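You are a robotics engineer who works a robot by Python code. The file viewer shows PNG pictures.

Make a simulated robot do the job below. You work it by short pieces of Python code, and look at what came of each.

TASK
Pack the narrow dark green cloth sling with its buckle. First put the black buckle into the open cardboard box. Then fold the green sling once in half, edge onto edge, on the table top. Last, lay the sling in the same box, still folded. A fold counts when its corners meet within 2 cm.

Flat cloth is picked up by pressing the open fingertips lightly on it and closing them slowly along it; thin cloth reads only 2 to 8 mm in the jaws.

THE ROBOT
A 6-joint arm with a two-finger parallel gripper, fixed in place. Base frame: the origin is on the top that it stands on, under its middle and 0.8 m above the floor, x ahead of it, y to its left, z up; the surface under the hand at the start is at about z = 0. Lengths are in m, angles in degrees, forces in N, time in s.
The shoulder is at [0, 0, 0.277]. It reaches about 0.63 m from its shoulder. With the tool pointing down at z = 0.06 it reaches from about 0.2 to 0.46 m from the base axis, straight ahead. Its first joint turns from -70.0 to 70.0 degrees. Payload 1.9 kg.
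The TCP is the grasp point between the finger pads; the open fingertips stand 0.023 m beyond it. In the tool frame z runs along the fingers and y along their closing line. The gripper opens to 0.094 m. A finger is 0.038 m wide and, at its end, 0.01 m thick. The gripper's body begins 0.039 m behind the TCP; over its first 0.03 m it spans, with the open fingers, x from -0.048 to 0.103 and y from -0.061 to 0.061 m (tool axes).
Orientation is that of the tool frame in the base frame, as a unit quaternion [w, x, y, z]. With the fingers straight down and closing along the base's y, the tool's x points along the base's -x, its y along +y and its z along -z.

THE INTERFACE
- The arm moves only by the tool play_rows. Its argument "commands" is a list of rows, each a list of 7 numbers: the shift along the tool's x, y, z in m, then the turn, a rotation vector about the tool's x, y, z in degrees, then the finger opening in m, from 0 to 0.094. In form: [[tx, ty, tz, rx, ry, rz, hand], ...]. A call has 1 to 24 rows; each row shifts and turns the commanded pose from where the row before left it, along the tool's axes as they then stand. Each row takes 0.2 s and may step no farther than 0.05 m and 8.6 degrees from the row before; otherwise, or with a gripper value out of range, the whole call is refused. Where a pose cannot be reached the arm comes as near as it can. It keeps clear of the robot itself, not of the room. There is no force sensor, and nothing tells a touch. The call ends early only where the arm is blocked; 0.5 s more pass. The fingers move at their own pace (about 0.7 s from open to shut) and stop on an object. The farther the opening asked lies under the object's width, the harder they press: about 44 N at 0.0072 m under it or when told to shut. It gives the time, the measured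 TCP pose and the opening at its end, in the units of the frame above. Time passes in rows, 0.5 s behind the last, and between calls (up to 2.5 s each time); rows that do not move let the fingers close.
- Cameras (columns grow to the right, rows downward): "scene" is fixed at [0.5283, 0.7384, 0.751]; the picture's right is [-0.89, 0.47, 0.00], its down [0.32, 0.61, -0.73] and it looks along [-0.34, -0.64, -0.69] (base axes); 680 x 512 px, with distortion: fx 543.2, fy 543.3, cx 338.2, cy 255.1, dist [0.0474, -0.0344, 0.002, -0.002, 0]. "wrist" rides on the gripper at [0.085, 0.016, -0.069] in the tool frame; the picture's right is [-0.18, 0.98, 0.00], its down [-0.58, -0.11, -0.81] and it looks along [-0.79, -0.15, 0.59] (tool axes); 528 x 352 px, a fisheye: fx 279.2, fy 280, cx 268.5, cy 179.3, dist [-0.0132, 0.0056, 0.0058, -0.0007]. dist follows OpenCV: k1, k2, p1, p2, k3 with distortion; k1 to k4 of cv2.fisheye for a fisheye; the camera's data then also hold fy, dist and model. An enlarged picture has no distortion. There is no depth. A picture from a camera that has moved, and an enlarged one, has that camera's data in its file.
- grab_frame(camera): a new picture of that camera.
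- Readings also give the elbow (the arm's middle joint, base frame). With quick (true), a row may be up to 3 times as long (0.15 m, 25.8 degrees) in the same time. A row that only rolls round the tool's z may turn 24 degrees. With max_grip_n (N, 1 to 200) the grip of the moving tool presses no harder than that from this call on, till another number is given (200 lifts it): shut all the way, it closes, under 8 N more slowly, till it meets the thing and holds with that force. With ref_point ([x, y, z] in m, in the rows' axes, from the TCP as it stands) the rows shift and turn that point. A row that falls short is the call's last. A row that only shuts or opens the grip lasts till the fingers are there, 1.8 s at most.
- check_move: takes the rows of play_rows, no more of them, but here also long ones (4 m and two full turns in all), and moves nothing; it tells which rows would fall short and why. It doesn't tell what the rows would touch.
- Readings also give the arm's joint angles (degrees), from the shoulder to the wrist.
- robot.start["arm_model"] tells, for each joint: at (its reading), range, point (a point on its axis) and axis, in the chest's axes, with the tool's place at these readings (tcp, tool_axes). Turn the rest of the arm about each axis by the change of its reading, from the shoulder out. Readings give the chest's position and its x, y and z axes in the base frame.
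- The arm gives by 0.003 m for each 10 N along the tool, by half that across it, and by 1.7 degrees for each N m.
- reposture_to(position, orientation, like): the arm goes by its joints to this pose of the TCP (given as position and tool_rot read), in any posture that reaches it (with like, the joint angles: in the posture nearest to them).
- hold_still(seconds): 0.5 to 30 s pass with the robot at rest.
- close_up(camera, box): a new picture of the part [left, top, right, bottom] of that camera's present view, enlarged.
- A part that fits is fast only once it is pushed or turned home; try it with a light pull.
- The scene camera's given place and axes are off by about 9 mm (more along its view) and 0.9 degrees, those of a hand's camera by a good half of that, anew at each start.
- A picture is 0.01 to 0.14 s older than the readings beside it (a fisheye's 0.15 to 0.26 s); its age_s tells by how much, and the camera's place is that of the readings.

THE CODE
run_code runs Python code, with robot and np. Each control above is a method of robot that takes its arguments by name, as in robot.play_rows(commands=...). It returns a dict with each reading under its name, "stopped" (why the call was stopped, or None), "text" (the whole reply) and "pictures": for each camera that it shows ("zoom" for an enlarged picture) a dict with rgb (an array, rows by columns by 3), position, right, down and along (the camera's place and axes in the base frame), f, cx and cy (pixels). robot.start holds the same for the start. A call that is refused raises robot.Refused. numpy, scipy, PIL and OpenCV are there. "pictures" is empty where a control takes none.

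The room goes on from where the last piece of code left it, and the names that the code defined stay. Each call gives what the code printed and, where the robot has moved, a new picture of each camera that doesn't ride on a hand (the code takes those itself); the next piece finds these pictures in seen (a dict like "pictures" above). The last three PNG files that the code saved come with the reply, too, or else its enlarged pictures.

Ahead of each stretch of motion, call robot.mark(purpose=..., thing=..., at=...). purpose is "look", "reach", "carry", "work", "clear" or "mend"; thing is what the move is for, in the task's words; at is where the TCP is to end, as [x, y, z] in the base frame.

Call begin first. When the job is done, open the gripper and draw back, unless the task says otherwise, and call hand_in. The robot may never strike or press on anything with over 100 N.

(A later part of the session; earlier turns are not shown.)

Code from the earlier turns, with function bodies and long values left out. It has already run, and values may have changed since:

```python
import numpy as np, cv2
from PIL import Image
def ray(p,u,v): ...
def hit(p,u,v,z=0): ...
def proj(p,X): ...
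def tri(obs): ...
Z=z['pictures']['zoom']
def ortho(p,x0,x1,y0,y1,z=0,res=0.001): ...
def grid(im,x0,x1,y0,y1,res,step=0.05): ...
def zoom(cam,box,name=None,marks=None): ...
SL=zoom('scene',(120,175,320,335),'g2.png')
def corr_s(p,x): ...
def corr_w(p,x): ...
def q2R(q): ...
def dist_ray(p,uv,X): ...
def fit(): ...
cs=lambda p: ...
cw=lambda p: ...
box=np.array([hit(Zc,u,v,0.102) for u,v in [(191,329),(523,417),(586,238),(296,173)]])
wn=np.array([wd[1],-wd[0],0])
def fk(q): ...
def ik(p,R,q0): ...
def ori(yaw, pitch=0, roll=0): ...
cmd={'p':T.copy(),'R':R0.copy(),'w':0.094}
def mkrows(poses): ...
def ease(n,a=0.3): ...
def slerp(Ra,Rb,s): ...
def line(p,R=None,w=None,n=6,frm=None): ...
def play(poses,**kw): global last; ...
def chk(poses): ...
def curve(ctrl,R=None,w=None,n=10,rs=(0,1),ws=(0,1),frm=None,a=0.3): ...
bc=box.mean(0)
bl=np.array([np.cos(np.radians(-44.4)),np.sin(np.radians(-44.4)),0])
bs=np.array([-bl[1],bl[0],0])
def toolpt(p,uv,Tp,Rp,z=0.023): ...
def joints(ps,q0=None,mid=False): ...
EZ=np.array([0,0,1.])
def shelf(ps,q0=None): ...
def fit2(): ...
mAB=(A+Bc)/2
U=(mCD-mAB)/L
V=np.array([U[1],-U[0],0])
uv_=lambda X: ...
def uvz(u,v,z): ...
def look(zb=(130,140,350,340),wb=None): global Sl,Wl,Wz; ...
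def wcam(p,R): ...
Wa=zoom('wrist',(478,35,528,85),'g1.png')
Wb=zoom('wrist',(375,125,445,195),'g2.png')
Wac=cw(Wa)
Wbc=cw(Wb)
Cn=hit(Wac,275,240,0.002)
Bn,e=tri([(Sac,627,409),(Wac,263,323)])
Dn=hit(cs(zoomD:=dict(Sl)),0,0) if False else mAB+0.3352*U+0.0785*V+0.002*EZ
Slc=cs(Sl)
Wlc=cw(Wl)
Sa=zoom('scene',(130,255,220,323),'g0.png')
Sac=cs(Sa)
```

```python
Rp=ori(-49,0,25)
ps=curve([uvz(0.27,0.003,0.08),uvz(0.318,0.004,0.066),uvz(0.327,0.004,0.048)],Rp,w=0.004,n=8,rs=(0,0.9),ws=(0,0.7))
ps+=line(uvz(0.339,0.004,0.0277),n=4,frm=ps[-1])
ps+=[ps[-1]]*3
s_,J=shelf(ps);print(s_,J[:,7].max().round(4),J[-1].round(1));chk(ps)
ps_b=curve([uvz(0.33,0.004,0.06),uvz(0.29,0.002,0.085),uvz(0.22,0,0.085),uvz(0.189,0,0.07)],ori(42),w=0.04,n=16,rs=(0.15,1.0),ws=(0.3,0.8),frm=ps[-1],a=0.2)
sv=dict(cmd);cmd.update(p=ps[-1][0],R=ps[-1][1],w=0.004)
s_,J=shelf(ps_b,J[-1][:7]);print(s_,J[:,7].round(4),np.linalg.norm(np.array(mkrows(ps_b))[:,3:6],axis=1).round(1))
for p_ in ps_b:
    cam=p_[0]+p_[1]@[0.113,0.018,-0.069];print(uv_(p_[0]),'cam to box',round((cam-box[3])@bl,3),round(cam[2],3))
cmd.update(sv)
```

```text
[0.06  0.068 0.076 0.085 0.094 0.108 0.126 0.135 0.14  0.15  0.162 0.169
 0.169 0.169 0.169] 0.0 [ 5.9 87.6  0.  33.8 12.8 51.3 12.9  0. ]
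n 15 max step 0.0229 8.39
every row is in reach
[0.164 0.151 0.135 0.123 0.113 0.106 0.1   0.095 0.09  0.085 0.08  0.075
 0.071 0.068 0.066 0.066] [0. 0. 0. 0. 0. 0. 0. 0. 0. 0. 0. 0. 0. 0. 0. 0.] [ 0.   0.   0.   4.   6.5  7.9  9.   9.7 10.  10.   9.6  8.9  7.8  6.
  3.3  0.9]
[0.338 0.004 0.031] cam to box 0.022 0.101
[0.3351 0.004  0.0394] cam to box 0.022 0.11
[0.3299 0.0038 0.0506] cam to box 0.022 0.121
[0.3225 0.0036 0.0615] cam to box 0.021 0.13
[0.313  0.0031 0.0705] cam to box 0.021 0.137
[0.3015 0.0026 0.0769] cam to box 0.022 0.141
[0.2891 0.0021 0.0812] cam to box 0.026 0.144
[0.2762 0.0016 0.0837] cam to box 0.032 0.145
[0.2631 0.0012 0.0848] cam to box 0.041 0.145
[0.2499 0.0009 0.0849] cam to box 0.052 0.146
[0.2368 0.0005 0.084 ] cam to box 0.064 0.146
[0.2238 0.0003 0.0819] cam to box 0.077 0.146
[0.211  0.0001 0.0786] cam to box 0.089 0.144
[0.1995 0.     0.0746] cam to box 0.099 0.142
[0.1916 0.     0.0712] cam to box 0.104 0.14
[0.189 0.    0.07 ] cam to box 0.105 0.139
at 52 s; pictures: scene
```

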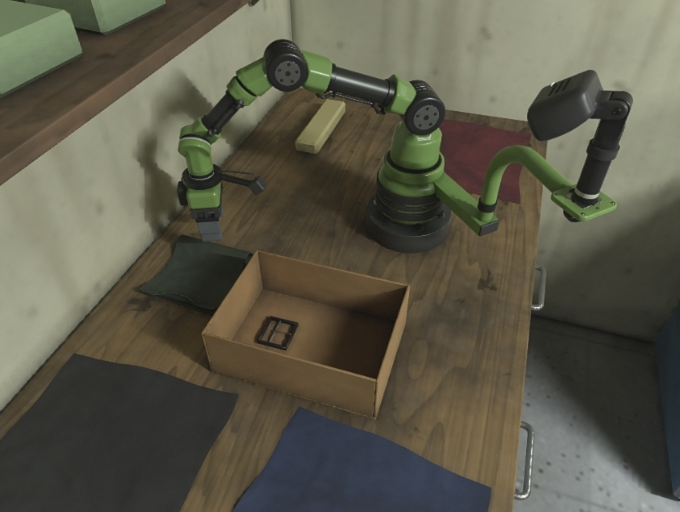

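```python
robot.mark(purpose='work',thing='green sling',at=[float(x) for x in ps[-1][0]])
r=play(ps[:-2])
look(zb=(130,255,220,323),wb=(200,20,380,200))
```

```text
t 55.4 pos [0.4944, -0.0006, 0.0284] err [-0.0008 -0.0019  0.0007] rot err [-0.13  0.01  0.1 ] w 0.0038 q [5.9, 86.9, 0.0, 35.1, 13.1, 50.7, 12.7] stopped None
at 55 s; pictures: scene, w0.png, g0.png, g1.png
```

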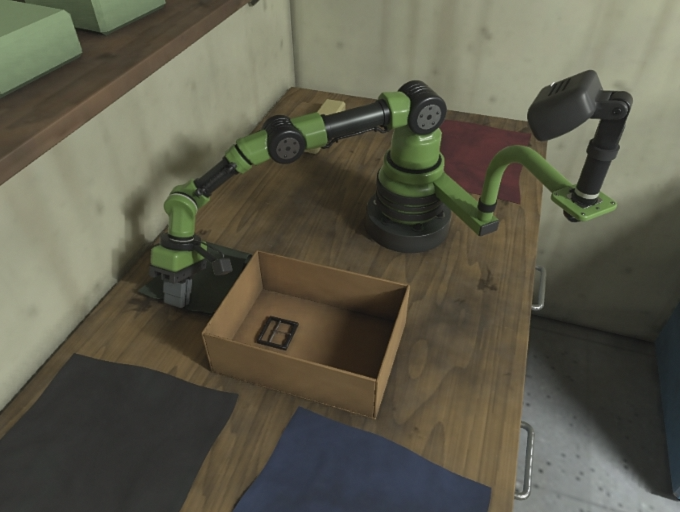

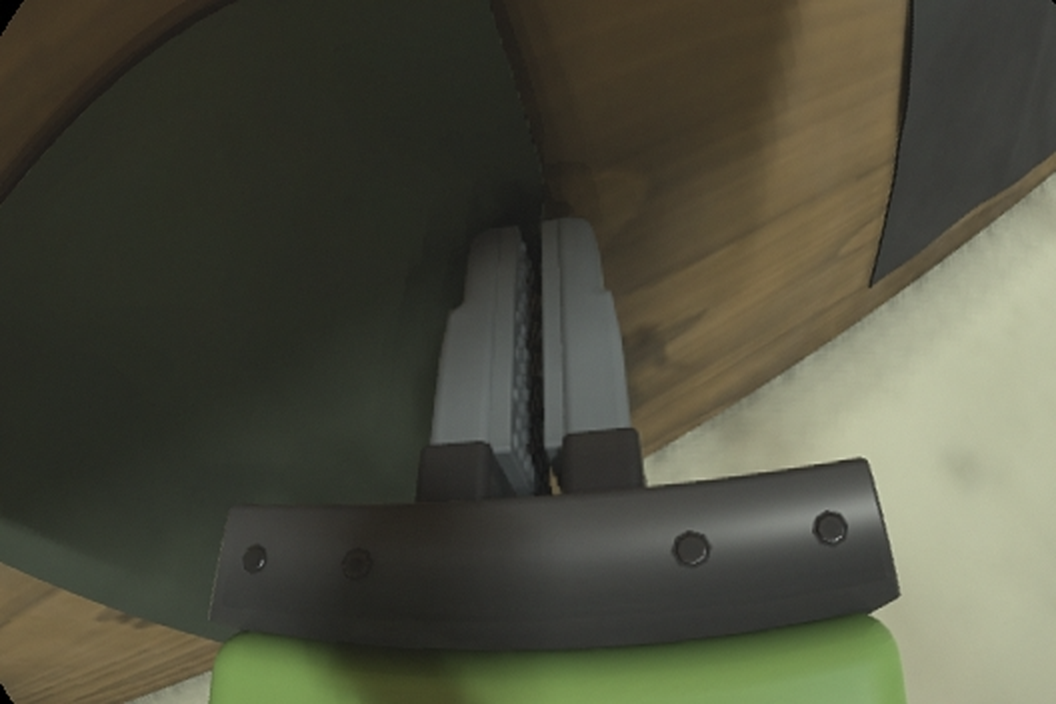

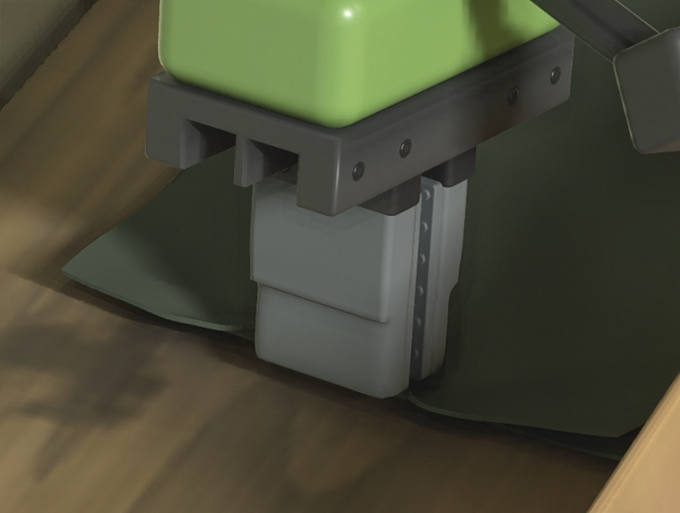

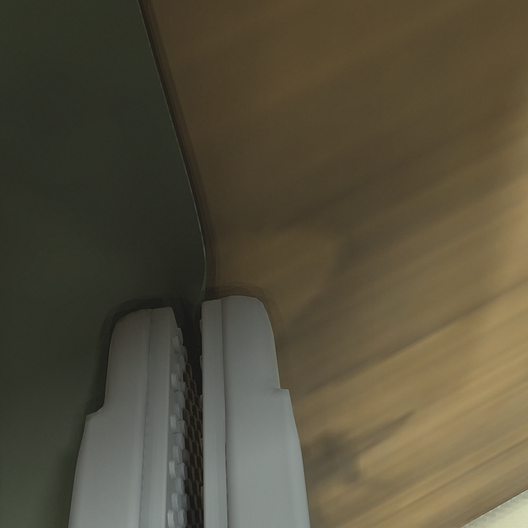

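```python
ps_b=curve([uvz(0.33,0.004,0.06),uvz(0.29,0.002,0.085),uvz(0.22,0,0.085),uvz(0.188,0.002,0.068)],ori(42),w=0.04,n=18,rs=(0.1,1.0),ws=(0.3,0.8),a=0.18)
print(np.linalg.norm(np.array(mkrows(ps_b))[:,3:6],axis=1).round(1),joints(ps_b)[:,7].max())
robot.mark(purpose='reach',thing='green sling',at=[float(x) for x in uvz(0.188,0.002,0.025)])
r=play(ps_b)
look(zb=(130,255,220,323),wb=(130,20,430,320))
```

```text
[0.  0.  1.1 4.4 5.5 6.5 7.3 7.8 8.2 8.3 8.2 8.  7.5 6.9 6.  4.6 2.6 0.8] 9.570787893480805e-09
t 59.5 pos [0.3859, -0.1049, 0.0685] err [-0.0011 -0.0007  0.0005] rot err [-0.02 -0.25 -0.06] w 0.0402 q [15.3, 64.4, 0.0, 72.3, -13.0, 50.1, -70.6] stopped None
at 59 s; pictures: scene, w0.png, g0.png, g1.png
```

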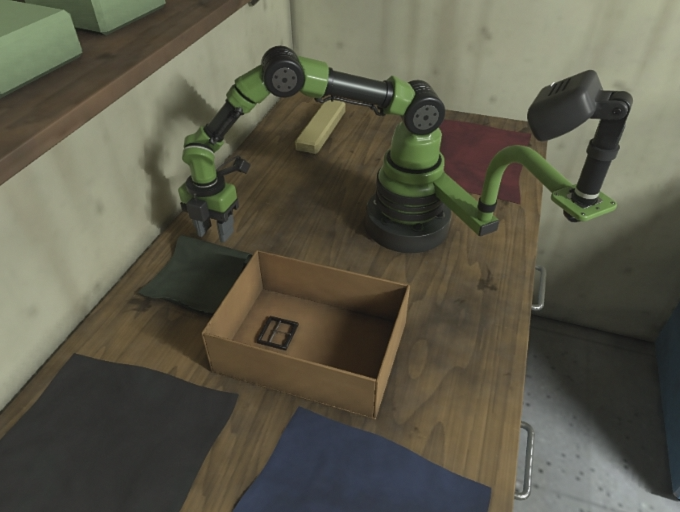

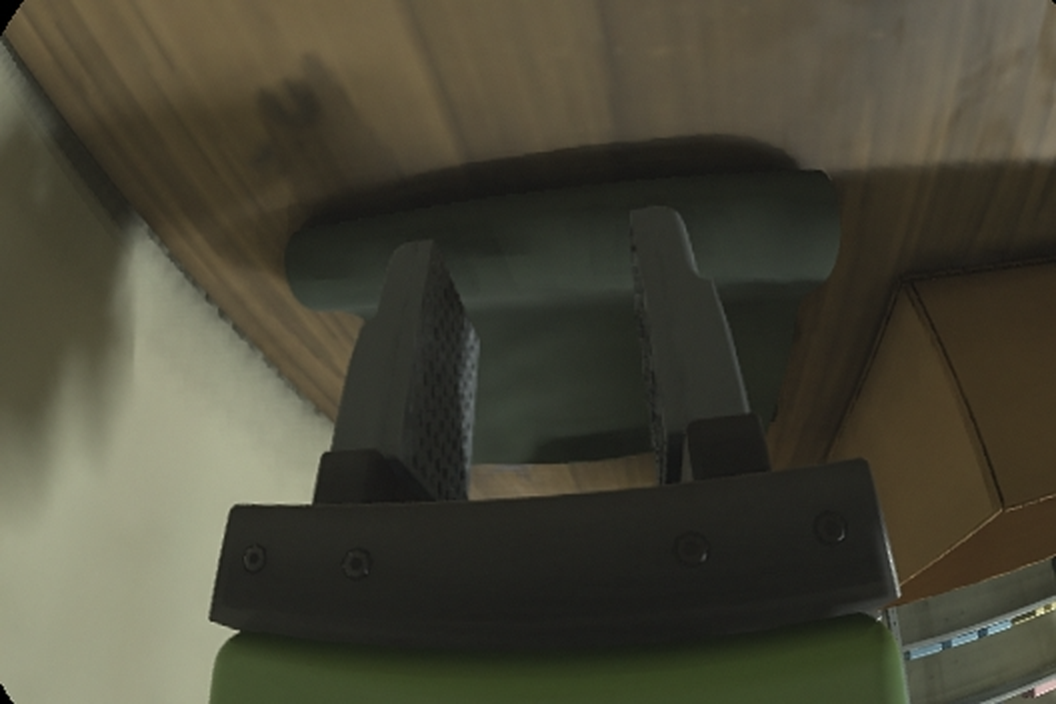

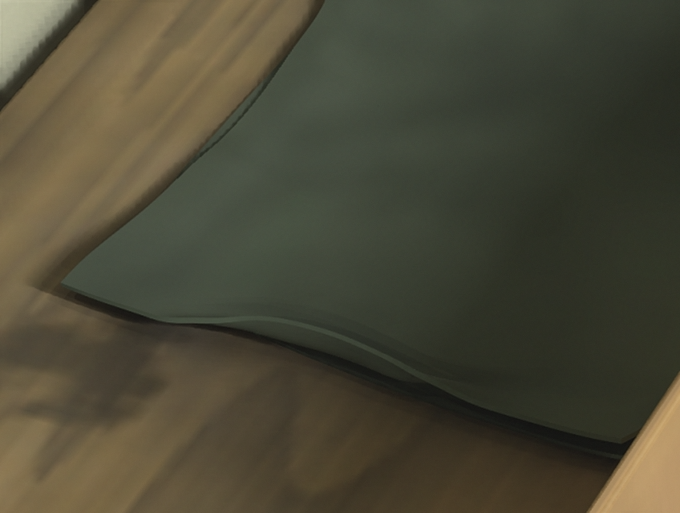

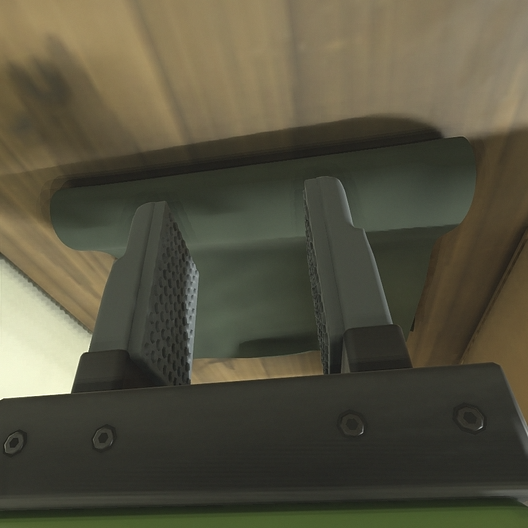

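```python
Sac=cs(Sl);Wlc=cw(Wl)
ld=np.array([0.0898,-0.1541,-0.098])/0.098
def by_shadow(p,uv,suv,z0=0):
    s=hit(p,*suv,z0);best=min(np.arange(0,0.03,0.0005),key=lambda zz:np.linalg.norm((hit(p,*uv,zz)+ld*(zz-z0)-s)[:2]))
    return hit(p,*uv,best)
An=by_shadow(Sac,(63,285),(28,287));print('A',uv_(An),np.linalg.norm(An-Dn))
for zz in (0.005,0.008,0.011):
    X=hit(Sac,620,441,zz);print('B',uv_(X),np.linalg.norm(X-Cn))
# loop: near silhouette and far silhouette of a tube of radius 0.012
for u,v in [(310,215),(400,208),(530,193),(700,175),(820,170)]:
    X=hit(Wlc,u/2,v/2,0.006);print('near sil',uv_(X))
for u,v in [(287,262),(840,220)]:
    X=hit(Wlc,u/2,v/2,0.018);print('ends',uv_(X))
print('tcp',uv_(np.array(r['position'])),uv_(cmd['p']))
Sl2=zoom('scene',(150,195,270,285),'g0.png')
```

```text
A [0.3472 0.0839 0.0085] 0.01466539282983119
B [ 0.3472 -0.0698  0.005 ] 0.010934905852960967
B [ 0.3494 -0.0715  0.008 ] 0.009982381393645701
B [ 0.3516 -0.0732  0.011 ] 0.01063988154007214
near sil [0.1777 0.0744 0.006 ]
near sil [0.1843 0.0459 0.006 ]
near sil [0.1894 0.0075 0.006 ]
near sil [ 0.1931 -0.0412  0.006 ]
near sil [ 0.1964 -0.0787  0.006 ]
ends [0.1839 0.083  0.018 ]
ends [ 0.2063 -0.0819  0.018 ]
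tcp [0.1867 0.0017 0.0685] [0.188 0.002 0.068]
at 59 s; pictures: g0.png
```

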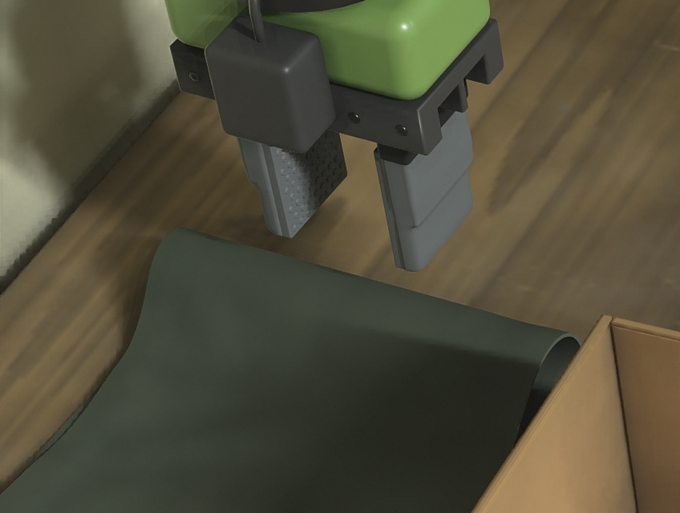

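```python
Rg=ori(39)
ps=curve([uvz(0.199,0.001,0.056),uvz(0.199,0.001,0.046),uvz(0.194,0.001,0.0248)],Rg,n=6,rs=(0,0.5))
g=ps[-1][0];ps+=[(g,Rg,0.04)]
for i,w_ in enumerate(np.linspace(0.036,0.004,9)):ps.append((g-0.0002*(i+1)*U,Rg,w_))
ps.append((ps[-1][0],Rg,0.0))
robot.mark(purpose='reach',thing='green sling',at=[float(x) for x in g])
r=play(ps,max_grip_n=25)
look(zb=(130,205,280,325),wb=(190,40,350,200))
```

```text
t 65.0 pos [0.3882, -0.1009, 0.0268] err [-0.0011 -0.0004  0.002 ] rot err [-0.18  0.18 -0.21] w 0.0042 q [14.6, 72.3, 0.0, 67.6, -12.5, 46.6, -65.2] stopped None
at 65 s; pictures: scene, w0.png, g0.png, g1.png
```

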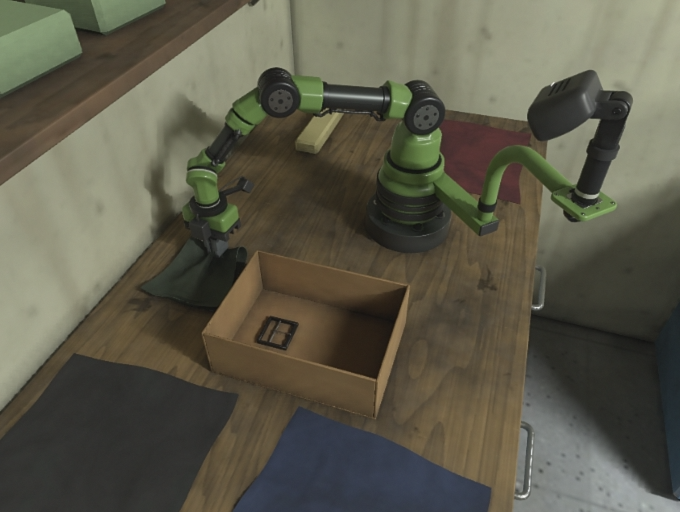

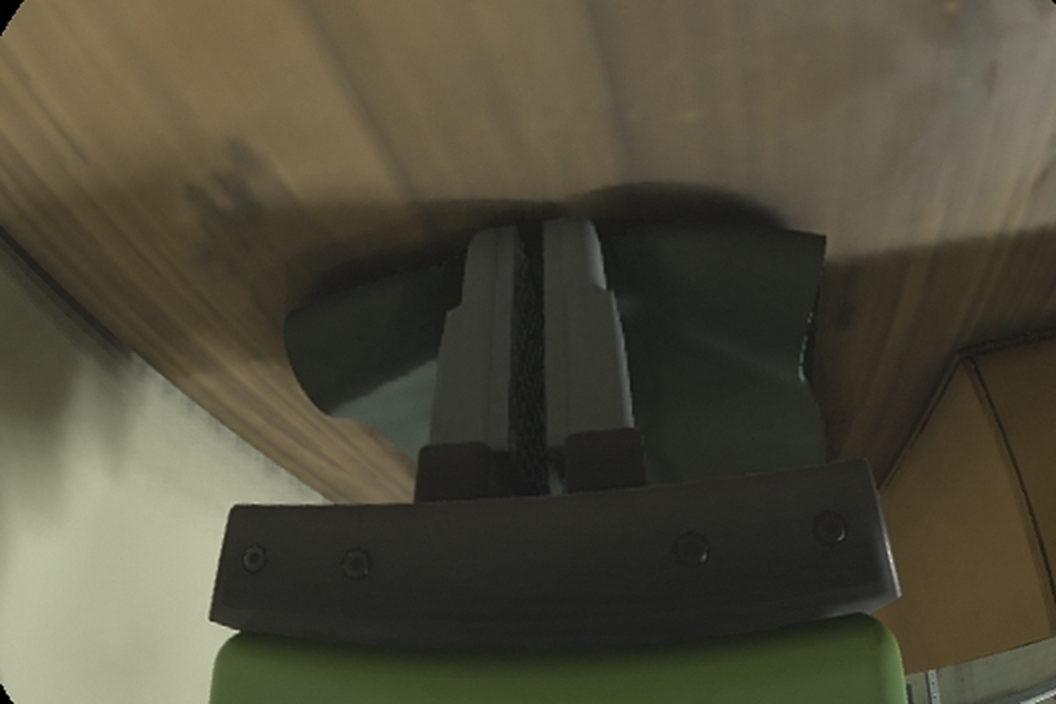

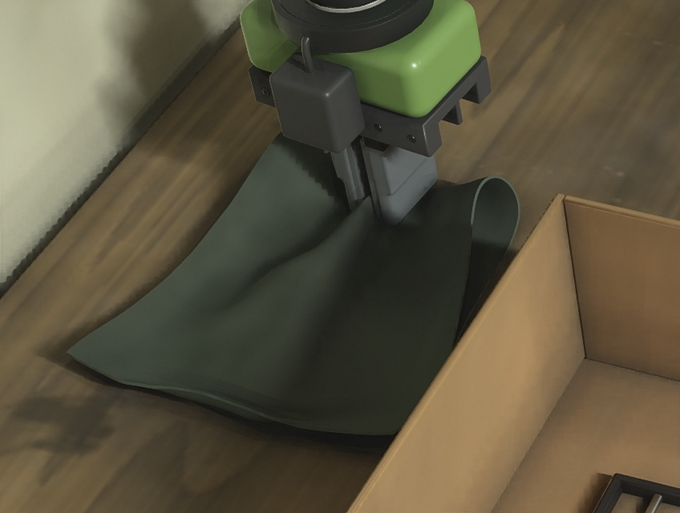

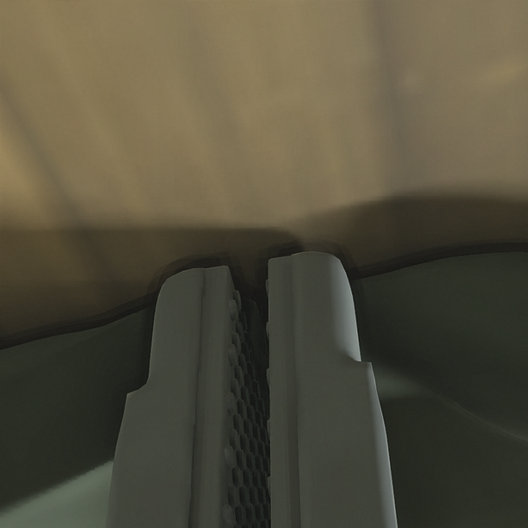

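```python
def shelf(ps,q0=None):
    J=joints(ps,q0);out=[]
    for j in J:
        tcp,R_,P=fk(j[:7]);e=P[3];f_=P[4]
        d=lambda x:np.hypot(max(0.239-x@wn,0),max(0.479-x[2],0))
        out.append(min([d(e)-0.05,d(P[5])-0.05]+[d(f_+s*(P[5]-f_))-0.037 for s in np.linspace(-0.3,1,8)]))
    return np.round(out,3),J
Rg=cmd['R']
for z_ in (0.15,0.175,0.2,0.23,0.26,0.29):
    print(z_,[shelf([(np.array([x,y,z_]),ori(39,-8),0)])[0][0] for x,y in[(0.39,-0.1),(0.36,-0.1),(0.36,-0.07),(0.33,-0.08),(0.3,-0.06),(0.33,-0.03),(0.27,-0.03),(0.3,0.0),(0.25,0.0)]])
```

```text
0.15 [np.float64(0.039), np.float64(0.023), np.float64(0.028), np.float64(0.023), np.float64(0.033), np.float64(0.041), np.float64(0.052), np.float64(0.059), np.float64(0.074)]
0.175 [np.float64(0.029), np.float64(0.017), np.float64(0.023), np.float64(0.019), np.float64(0.031), np.float64(0.037), np.float64(0.052), np.float64(0.056), np.float64(0.075)]
0.2 [np.float64(0.021), np.float64(0.009), np.float64(0.016), np.float64(0.013), np.float64(0.025), np.float64(0.03), np.float64(0.049), np.float64(0.051), np.float64(0.071)]
0.23 [np.float64(0.011), np.float64(-0.001), np.float64(0.005), np.float64(0.002), np.float64(0.014), np.float64(0.018), np.float64(0.038), np.float64(0.038), np.float64(0.054)]
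0.26 [np.float64(0.002), np.float64(-0.012), np.float64(-0.011), np.float64(-0.013), np.float64(-0.002), np.float64(0.0), np.float64(0.01), np.float64(0.01), np.float64(0.032)]
0.29 [np.float64(-0.026), np.float64(-0.028), np.float64(-0.026), np.float64(-0.028), np.float64(-0.026), np.float64(-0.026), np.float64(-0.015), np.float64(-0.015), np.float64(0.016)]
at 65 s; pictures: none, as the robot has not moved
```

```python
ps=curve([[0.39,-0.099,0.06],[0.395,-0.088,0.13],[0.385,-0.083,0.172]],ori(39,-6),n=9,rs=(0.3,1))
s_,J=shelf(ps);print(s_,J[:,7].max())
robot.mark(purpose='carry',thing='green sling',at=[float(x) for x in (bc+0.04*bl+0.043*EZ)])
r=play(ps)
look(zb=(120,130,340,330))
```

```text
[0.095 0.083 0.07  0.06  0.052 0.043 0.033 0.027 0.025] 7.141132579897922e-09
t 67.4 pos [0.3841, -0.0845, 0.1716] err [-0.0009 -0.0015 -0.0004] rot err [ 0.1  -0.12 -0.02] w 0.0042 q [10.5, 51.4, 0.0, 68.9, -25.9, 74.9, -68.0] stopped None
at 69 s; pictures: scene, w0.png, g0.png
```

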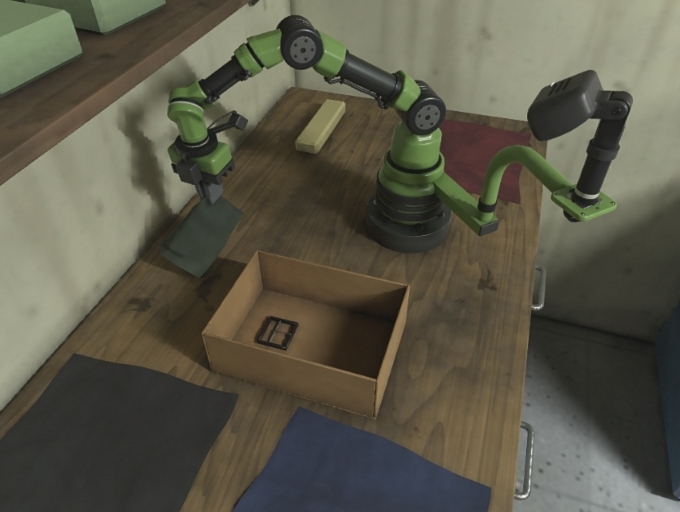

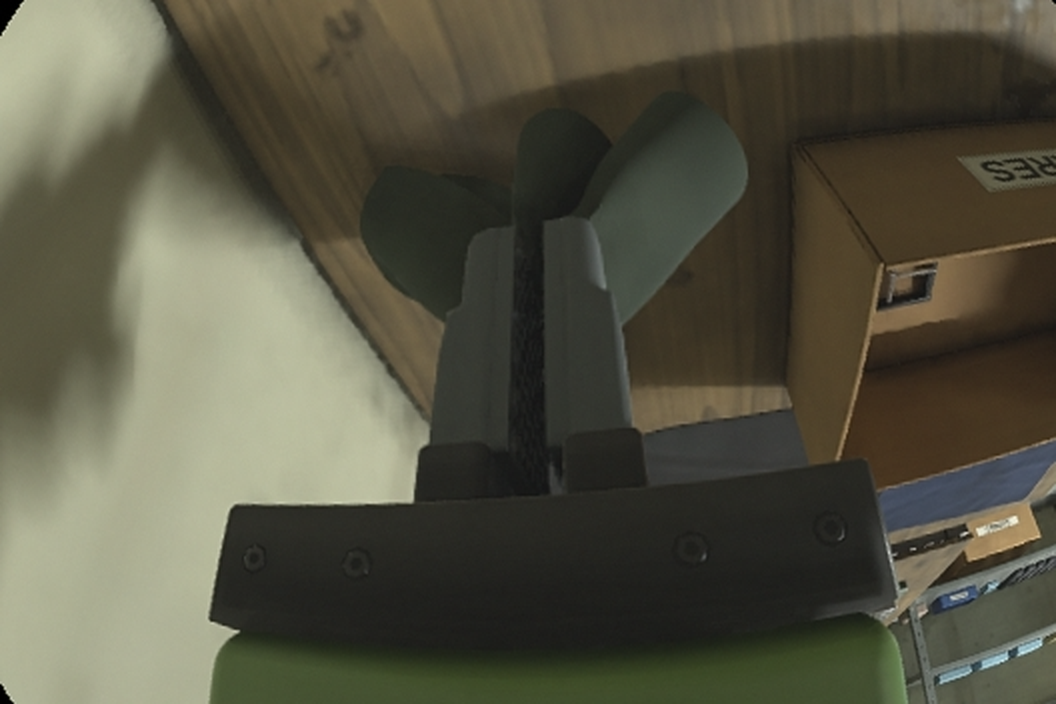

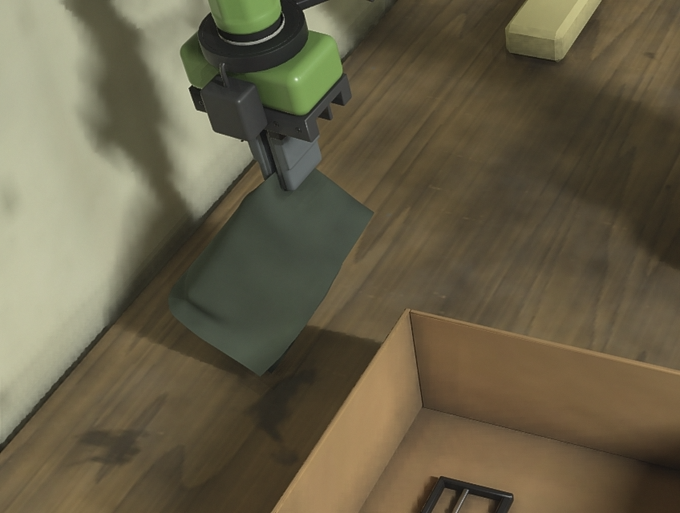

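```python
def bright(p,name,g=2.0):
    im=np.clip((p['rgb']/255.)**0.8*g,0,1);Image.fromarray((im*255).astype(np.uint8)).save(name)
Wz=zoom('wrist',(170,10,390,230));bright(Wz,'g1.png',1.8)
Sz=zoom('scene',(145,185,275,285));bright(Sz,'g0.png',1.8)
Wz2=zoom('wrist',(205,40,315,150));bright(Wz2,'g2.png',2.4)
```

```text
at 69 s; pictures: g1.png, g0.png, g2.png
```

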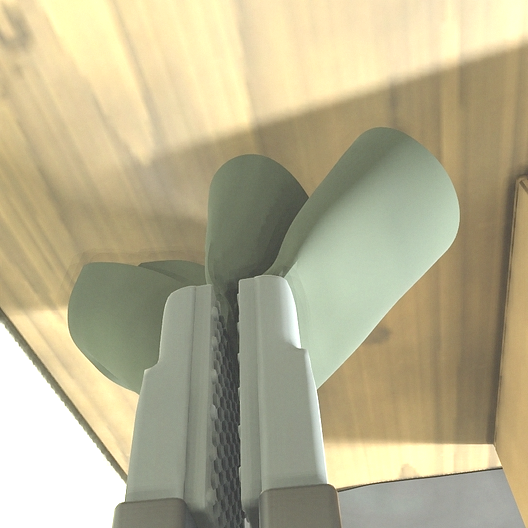

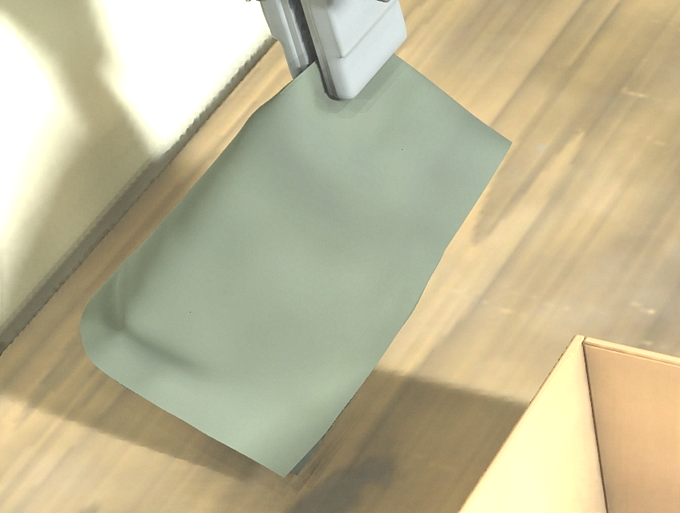

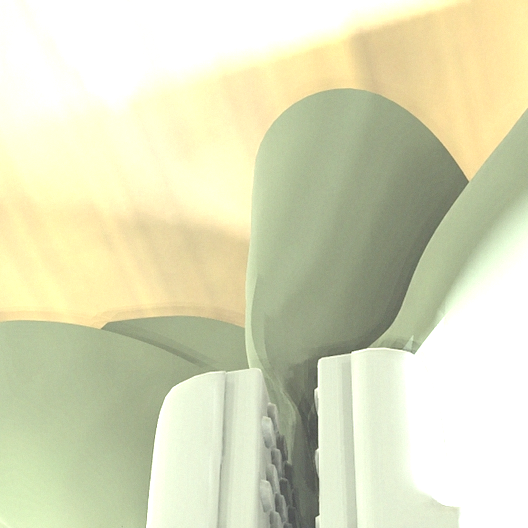

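```python
Tn=np.array(r['position']);Rn=q2R(r['tool_rot'])
tipF=Tn+Rn@[-0.019,0,0.02];tipB=Tn+Rn@[0.01,0,0.02]
def loc(X):
    d=Rn.T@(X-Tn);return np.array([-d[0],d[1],-d[2]]) # forward, left, up in hand axes
def sph(p,uv,c,Rr):
    d=ray(p,*uv);o=p['position']-c;b=o@d;disc=b*b-(o@o-Rr*Rr)
    if disc<0:return ['miss',np.sqrt(o@o-b*b),loc(p['position']-b*d)]
    return [(loc(X),X[2].round(3)) for X in (p['position']+(-b+s*np.sqrt(disc))*d for s in(-1,1))]
Szc=cs(Sz);Wzc=cw(Wz)
print('B',sph(Szc,(287,476),tipF,0.157))
print('ridge end',sph(Szc,(82,335),tipF,0.135))
print('fold end',sph(Szc,(512,142),tipB,0.07))
X,e=tri([(Szc,512,142),(Wzc,425,150)]);print(loc(X),e)
for Rr in (0.05,0.08,0.11,0.15):print('lobe',Rr,sph(Wzc,(250,154),tipB,Rr))
print('left end',sph(Wzc,(85,263),tipB,0.07),'2nd',sph(Wzc,(140,263),tipB,0.1))
for f_,l_,u_ in [(0,0,-0.07),(0,0,-0.1),(0.02,0,-0.13),(0.03,0,-0.17),(0.1,0,-0.15),(0.13,0.05,-0.11),(0.13,-0.05,-0.11)]:
    X=Tn+Rn@[-f_,l_,-u_];print((f_,l_,u_),proj(Szc,X).round(),proj(Wzc,X).round())
```

```text
B [(array([ 0.1555,  0.0706, -0.0521]), np.float64(0.104)), (array([ 0.09  , -0.0041, -0.16  ]), np.float64(0.003))]
ridge end [(array([ 0.1539,  0.0001, -0.0142]), np.float64(0.142)), (array([ 0.0973, -0.0735, -0.1018]), np.float64(0.06))]
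fold end [(array([ 0.001 ,  0.066 , -0.0405]), np.float64(0.131)), (array([-0.0263,  0.0432, -0.0727]), np.float64(0.102))]
[-0.0169  0.0495 -0.0622] [0.0012 0.0012]
lobe 0.05 [(array([-0.0553,  0.0111, -0.0021]), np.float64(0.175)), (array([-0.0198,  0.007 , -0.0685]), np.float64(0.105))]
lobe 0.08 [(array([-0.0719,  0.013 ,  0.029 ]), np.float64(0.208)), (array([-0.0033,  0.005 , -0.0996]), np.float64(0.073))]
lobe 0.11 [(array([-0.087 ,  0.0148,  0.0572]), np.float64(0.237)), (array([ 0.0118,  0.0033, -0.1278]), np.float64(0.043))]
lobe 0.15 [(array([-0.1064,  0.017 ,  0.0936]), np.float64(0.276)), (array([ 0.0313,  0.001 , -0.1642]), np.float64(0.005))]
left end [(array([-0.063 , -0.0034,  0.0256]), np.float64(0.203)), (array([ 0.0043, -0.0477, -0.0692]), np.float64(0.102))] 2nd [(array([-0.0803,  0.01  ,  0.0504]), np.float64(0.23)), (array([ 0.0308, -0.0423, -0.1009]), np.float64(0.068))]
(0, 0, -0.07) [[375. 153.]] [[237. 223.]]
(0, 0, -0.1) [[392. 210.]] [[236. 166.]]
(0.02, 0, -0.13) [[380. 299.]] [[245. 173.]]
(0.03, 0, -0.17) [[388. 386.]] [[247. 145.]]
(0.1, 0, -0.15) [[275. 481.]] [[270. 296.]]
(0.13, 0.05, -0.11) [[318. 512.]] [[380. 380.]]
(0.13, -0.05, -0.11) [[ 86. 430.]] [[188. 404.]]
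at 69 s; pictures: none, as the robot has not moved
```

```python
ed=np.array([(512,142),(478,195),(445,250),(410,320),(350,400),(287,476)],float)
E=np.concatenate([np.linspace(ed[i],ed[i+1],20) for i in range(len(ed)-1)])
for uvw in [(400,132),(440,165),(460,210),(440,262),(380,320),(350,355),(320,385)]:
    b=min(E,key=lambda s:tri([(Szc,*s),(Wzc,*uvw)])[1][0]);X,e=tri([(Szc,*b),(Wzc,*uvw)]);print(uvw,b.round(),loc(X),X[2].round(3),e[0])
d=ray(Szc,287,476)
for zz in (0.1,0.08,0.06,0.04,0.02):
    X=hit(Szc,287,476,zz);print('B if z',zz,loc(X),proj(Wzc,X).round(),'shadow',proj(Szc,X+ld*zz).round())
for zz in (0.14,0.12,0.1,0.08,0.06):
    X=hit(Szc,82,335,zz);print('ridge if z',zz,loc(X),proj(Wzc,X).round(),'shadow',proj(cs(Sl),X+ld*zz).round())
```

```text
(400, 132) [501. 159.] [-0.0164  0.0446 -0.072 ] 0.102 0.0
(440, 165) [508. 148.] [-0.0128  0.0521 -0.0604] 0.113 0.0001
(460, 210) [503. 156.] [-0.0034  0.0566 -0.0546] 0.118 0.0001
(440, 262) [473. 204.] [ 0.0172  0.0553 -0.0604] 0.11 0.0001
(380, 320) [391. 345.] [ 0.0669  0.0448 -0.0899] 0.075 0.0
(350, 355) [323. 432.] [ 0.1015  0.0347 -0.1045] 0.057 0.0002
(320, 385) [287. 476.] [ 0.1216  0.0247 -0.1089] 0.051 0.0058
B if z 0.1 [ 0.153   0.0676 -0.0563] [[436. 493.]] shadow [[-18. 477.]]
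B if z 0.08 [ 0.1399  0.0528 -0.0778] [[397. 444.]] shadow [[ 43. 477.]]
B if z 0.06 [ 0.1269  0.038  -0.0992] [[359. 396.]] shadow [[104. 476.]]
B if z 0.04 [ 0.1139  0.0231 -0.1206] [[323. 350.]] shadow [[165. 476.]]
B if z 0.02 [ 0.1009  0.0083 -0.1421] [[287. 306.]] shadow [[226. 476.]]
ridge if z 0.14 [ 0.1526 -0.0015 -0.0162] [[297. 587.]] shadow [[-27. 322.]]
ridge if z 0.12 [ 0.1387 -0.0196 -0.0377] [[251. 533.]] shadow [[ -0. 320.]]
ridge if z 0.1 [ 0.1248 -0.0377 -0.0592] [[206. 481.]] shadow [[ 26. 318.]]
ridge if z 0.08 [ 0.1109 -0.0558 -0.0807] [[163. 431.]] shadow [[ 53. 316.]]
ridge if z 0.06 [ 0.097  -0.0739 -0.1023] [[122. 382.]] shadow [[ 80. 314.]]
at 69 s; pictures: none, as the robot has not moved
```

```python
def lsz(l_,s_,z_):return bc+l_*bl+s_*bs+z_*EZ
LS=lambda X:np.array([(X-bc)@bl,(X-bc)@bs,X[2]])
# refreshed box outline with the refined calibration
boxn=np.array([hit(cs(Z),u,v,0.101) for u,v in [(191,329),(523,417),(586,238),(296,173)]]);print([LS(x) for x in boxn])
print('now',LS(cmd['p']))
sc=np.mean([LS(x)[1] for x in boxn])
ps=curve([lsz(0.245,-0.09,0.178),lsz(0.215,sc-0.015,0.183),lsz(0.18,sc,0.183)],ori(-44.4,7),n=15,rs=(0,0.92),a=0.2)
s_,J=shelf(ps)
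cl=np.array([[0.017,0.055,0.06],[0.017,-0.055,0.06],[-0.115,0.035,0.115],[-0.15,0,0.03],[-0.02,0,0.14]])
for p_,j,s in zip(ps,J,s_):print(LS(p_[0]),j.round(1),j[7].round(4),s,'cloth l min/max',np.array([LS(p_[0]+p_[1]@c)[0] for c in cl]).min().round(3),np.array([(p_[0]+p_[1]@c)@wn for c in cl]).max().round(3))
chk(ps)
```

```text
[array([0.1397, 0.0969, 0.101 ]), array([-0.1348,  0.0969,  0.101 ]), array([-0.1397, -0.098 ,  0.101 ]), array([ 0.1355, -0.099 ,  0.101 ])]
now [ 0.2509 -0.1599  0.172 ]
[ 0.2505 -0.156   0.1723] [  9.9  52.    0.   67.4 -26.3  76.1 -66.9   0. ] 0.0 0.026 cloth l min/max 0.193 0.381
[ 0.2496 -0.1458  0.1732] [  8.7  53.    0.   65.  -26.4  77.6 -63.3   0. ] 0.0 0.03 cloth l min/max 0.192 0.378
[ 0.248  -0.1322  0.1743] [  7.2  54.2   0.   61.9 -26.4  79.3 -57.2   0. ] 0.0 0.034 cloth l min/max 0.19 0.374
[ 0.2461 -0.118   0.1755] [  5.7  55.5   0.   58.8 -26.3  80.7 -49.5   0. ] 0.0 0.038 cloth l min/max 0.189 0.381
[ 0.2438 -0.1039  0.1767] [  4.2  56.7   0.   55.8 -26.3  81.8 -40.7   0. ] 0.0 0.043 cloth l min/max 0.189 0.397
[ 0.241  -0.0899  0.1778] [  2.6  57.9   0.   52.9 -26.4  82.7 -31.1   0. ] 0.0 0.048 cloth l min/max 0.189 0.413
[ 0.2376 -0.076   0.1788] [  0.9  59.    0.   50.1 -26.7  83.5 -20.9   0. ] 0.0 0.053 cloth l min/max 0.191 0.426
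[ 0.2335 -0.0623  0.1798] [ -0.9  60.2   0.   47.2 -27.3  84.3 -10.7   0. ] 0.0 0.058 cloth l min/max 0.193 0.436
[ 0.2283 -0.0489  0.1808] [ -2.7  61.4   0.   44.4 -28.1  85.2  -0.6   0. ] 0.0 0.063 cloth l min/max 0.195 0.442
[ 0.2216 -0.0363  0.1816] [ -4.7  62.4   0.   42.  -29.1  86.1   8.9   0. ] 0.0 0.068 cloth l min/max 0.195 0.443
[ 0.2131 -0.0247  0.1822] [ -6.7  63.1   0.   40.5 -30.   86.6  17.8   0. ] 0.0 0.073 cloth l min/max 0.194 0.439
[ 0.2029 -0.0147  0.1827] [ -8.7  63.2   0.   40.1 -30.7  86.5  25.8   0. ] 0.0 0.076 cloth l min/max 0.189 0.43
[ 0.1918 -0.0068  0.1829] [-10.6  62.8   0.   41.  -31.   85.8  31.7   0. ] 0.0 0.079 cloth l min/max 0.182 0.42
[ 0.1831 -0.0022  0.183 ] [-11.9  62.3   0.   42.  -30.9  85.3  33.3   0. ] 0.0 0.08 cloth l min/max 0.174 0.411
[ 0.18   -0.0008  0.183 ] [-12.3  62.1   0.   42.6 -30.8  85.   33.9   0. ] 0.0 0.08 cloth l min/max 0.17 0.408
n 15 max step 0.0144 8.88
every row is in reach
at 69 s; pictures: scene
```

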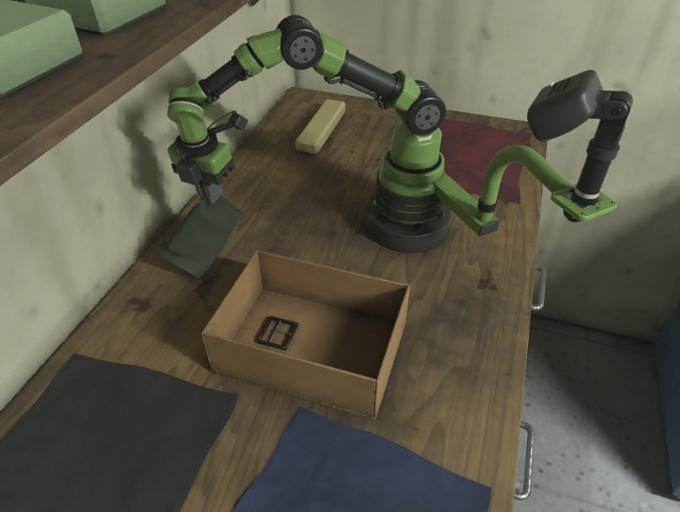

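```python
ps=curve([lsz(0.245,-0.09,0.178),lsz(0.215,sc-0.015,0.183),lsz(0.175,sc,0.183)],ori(-44.4,7),n=16,rs=(0,0.96),a=0.2)
print(np.linalg.norm(np.array(mkrows(ps))[:,3:6],axis=1).max())
r=play(ps)
look(zb=(110,190,300,380))
bright(Sl,'g0.png',1.5)
```

```text
8.006930693120188
t 72.5 pos [0.4405, 0.082, 0.1823] err [-0.0016 -0.0018 -0.0007] rot err [ 0.18  0.11 -0.09] w 0.0039 q [-12.8, 60.8, 0.0, 45.3, -30.1, 83.3, 35.2] stopped None
at 74 s; pictures: scene, w0.png, g0.png
```

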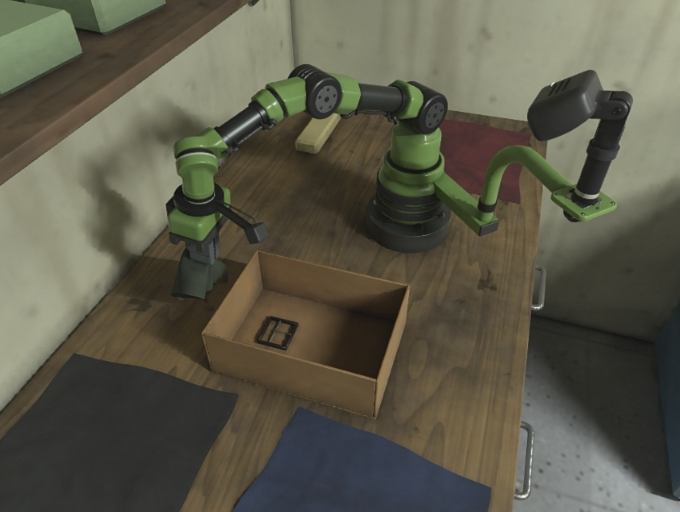

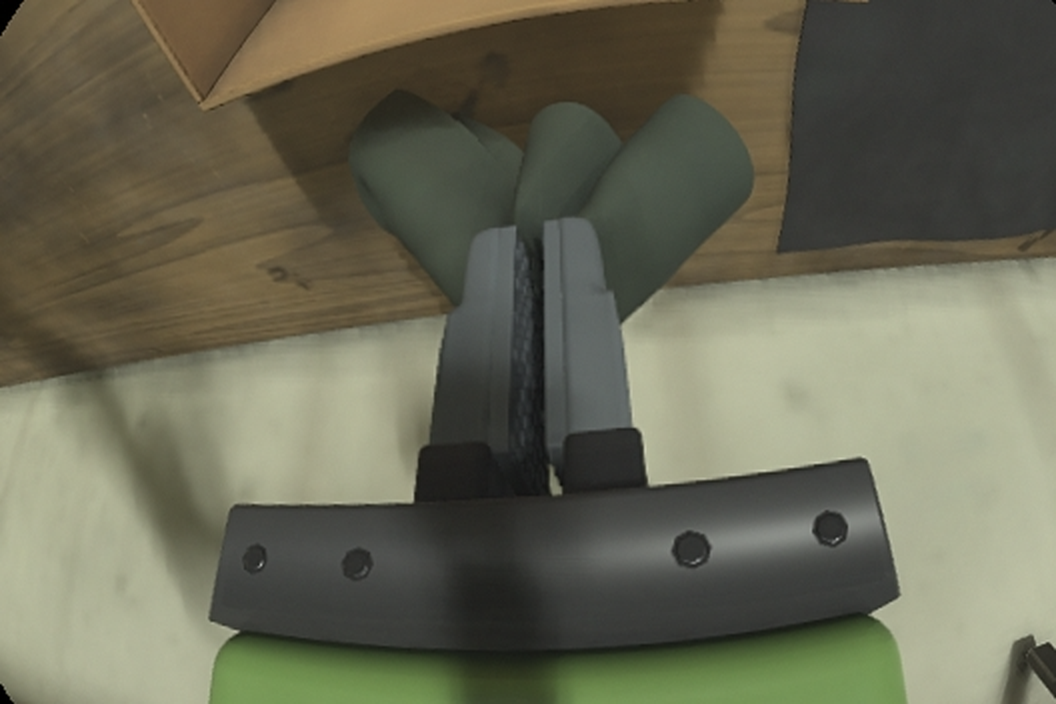

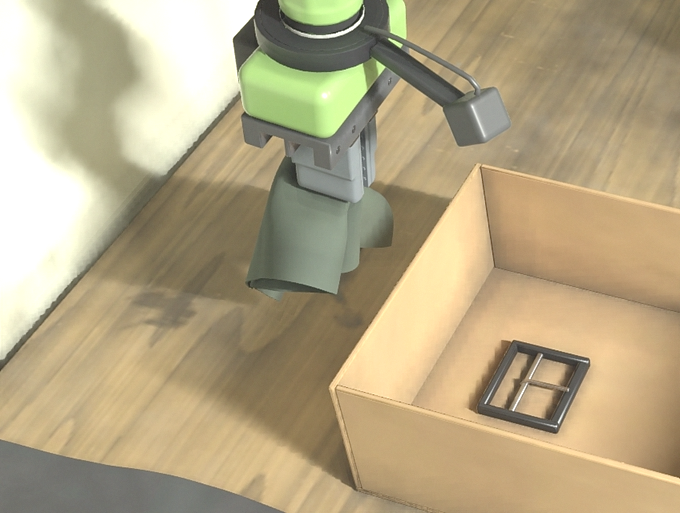

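```python
Tn=np.array(r['position']);Rn=q2R(r['tool_rot'])
Sz=zoom('scene',(155,235,255,310));bright(Sz,'g0.png',2.0)
Wz=zoom('wrist',(165,10,385,230));bright(Wz,'g1.png',1.6)
Szc=cs(Sz)
for zz in (0.12,0.09,0.06,0.03):
    print(zz,[LS(hit(cs(Sl),u,v,zz)) for u,v in [(250,282),(338,292),(392,245),(350,272)]])
print(LS(Tn))
```

```text
0.12 [array([0.2118, 0.0546, 0.12  ]), array([0.1587, 0.0462, 0.12  ]), array([0.146 , 0.0019, 0.12  ]), array([0.1596, 0.0296, 0.12  ])]
0.09 [array([0.2324, 0.0317, 0.09  ]), array([0.1768, 0.0228, 0.09  ]), array([ 0.1635, -0.0236,  0.09  ]), array([0.1777, 0.0055, 0.09  ])]
0.06 [array([0.253 , 0.0088, 0.06  ]), array([ 0.1949, -0.0005,  0.06  ]), array([ 0.181, -0.049,  0.06 ]), array([ 0.1959, -0.0186,  0.06  ])]
0.03 [array([ 0.2737, -0.0142,  0.03  ]), array([ 0.213 , -0.0239,  0.03  ]), array([ 0.1985, -0.0745,  0.03  ]), array([ 0.214 , -0.0427,  0.03  ])]
[ 0.1751 -0.0032  0.1823]
at 75 s; pictures: g0.png, g1.png
```

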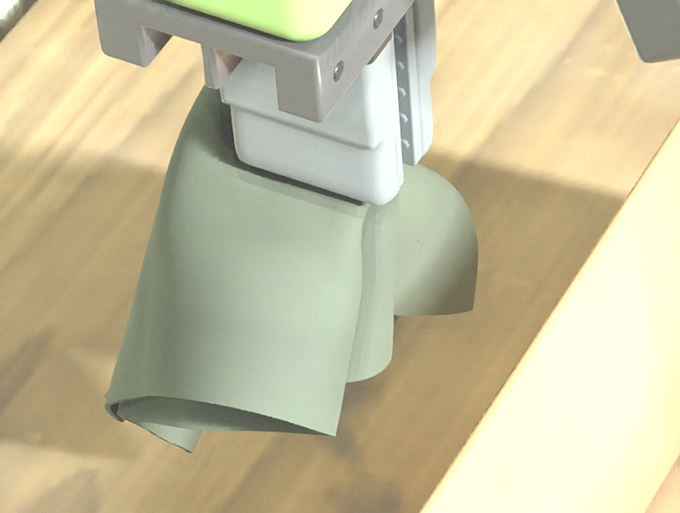

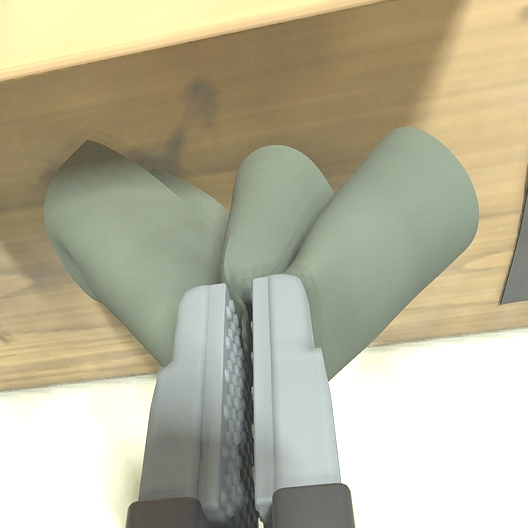

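```python
ps=curve([lsz(0.172,sc,0.148),lsz(0.14,sc,0.141),lsz(0.08,sc,0.138)],ori(-44.4,3),n=14,rs=(0.3,1),a=0.2)
s_,J=shelf(ps);print(s_.min(),J[:,7].max())
for p_ in ps:print(LS(p_[0]))
r=play(ps)
look(zb=(150,220,320,370))
bright(Sl,'g0.png',1.5)
Wz=zoom('wrist',(130,10,410,290));bright(Wz,'g1.png',1.4)
```

```text
0.083 3.1768225763583075e-08
[ 0.1747 -0.0008  0.18  ]
[ 0.1737 -0.0008  0.1725]
[ 0.1714 -0.0008  0.1628]
[ 0.1674 -0.0008  0.1534]
[ 0.1604 -0.0008  0.1462]
[ 0.1506 -0.0008  0.1435]
[ 0.1405 -0.0008  0.1422]
[ 0.1303 -0.0008  0.1412]
[ 0.1202 -0.0008  0.1404]
[ 0.11   -0.0008  0.1397]
[ 0.0998 -0.0008  0.1391]
[ 0.09   -0.0008  0.1385]
[ 0.0826 -0.0008  0.1381]
[ 0.08   -0.0008  0.138 ]
t 78.2 pos [0.3746, 0.1486, 0.1386] err [ 0.0004 -0.0016  0.0006] rot err [-0.3  -0.09  0.09] w 0.0039 q [-23.0, 54.3, 0.0, 72.8, -20.2, 60.7, 53.3] stopped None
at 78 s; pictures: scene, w0.png, g0.png, g1.png
```

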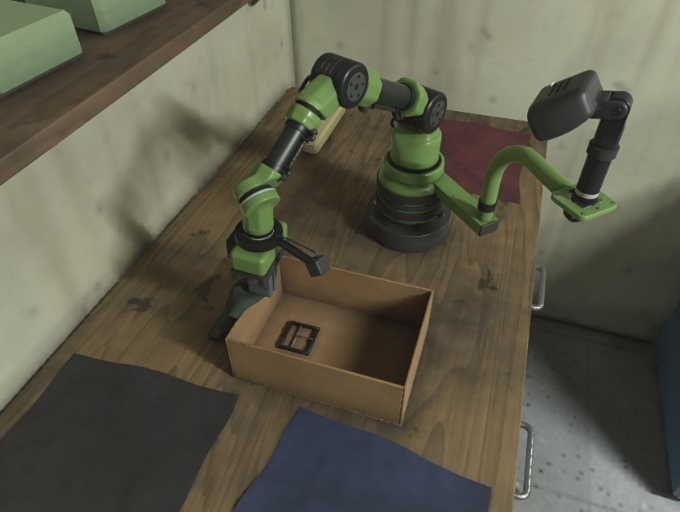

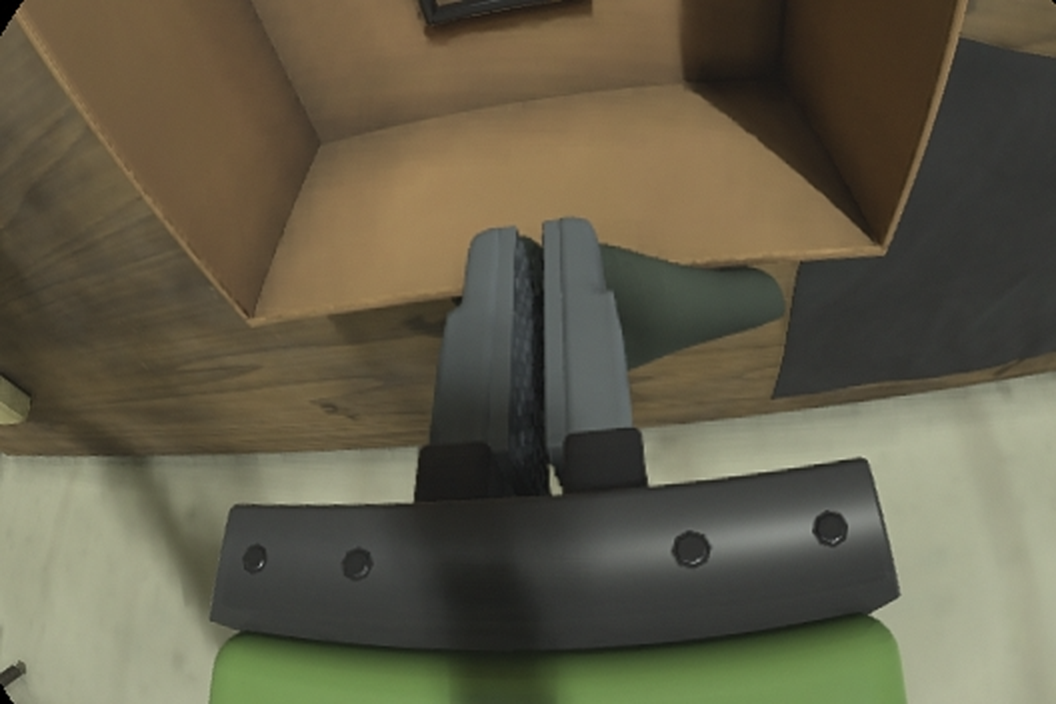

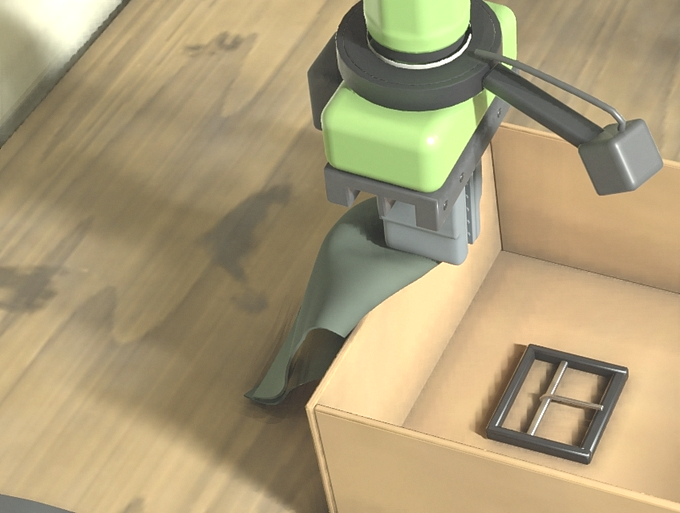

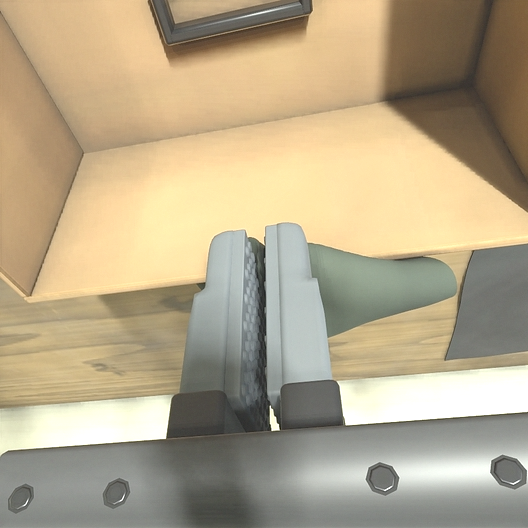

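```python
Bz=zoom('scene',(190,240,450,436),'g0.png')
Tn=np.array(r['position']);Rn=q2R(r['tool_rot'])
Wlc=cw(Wl)
print([LS(hit(Wlc,u/2,v/2,0.101)) for u,v in[(247,325),(887,253)]])
Sz=zoom('scene',(195,265,295,345));bright(Sz,'g1.png',2.0)
```

```text
[array([ 0.0969, -0.1016,  0.101 ]), array([0.1016, 0.0958, 0.101 ])]
at 78 s; pictures: g0.png, g1.png
```

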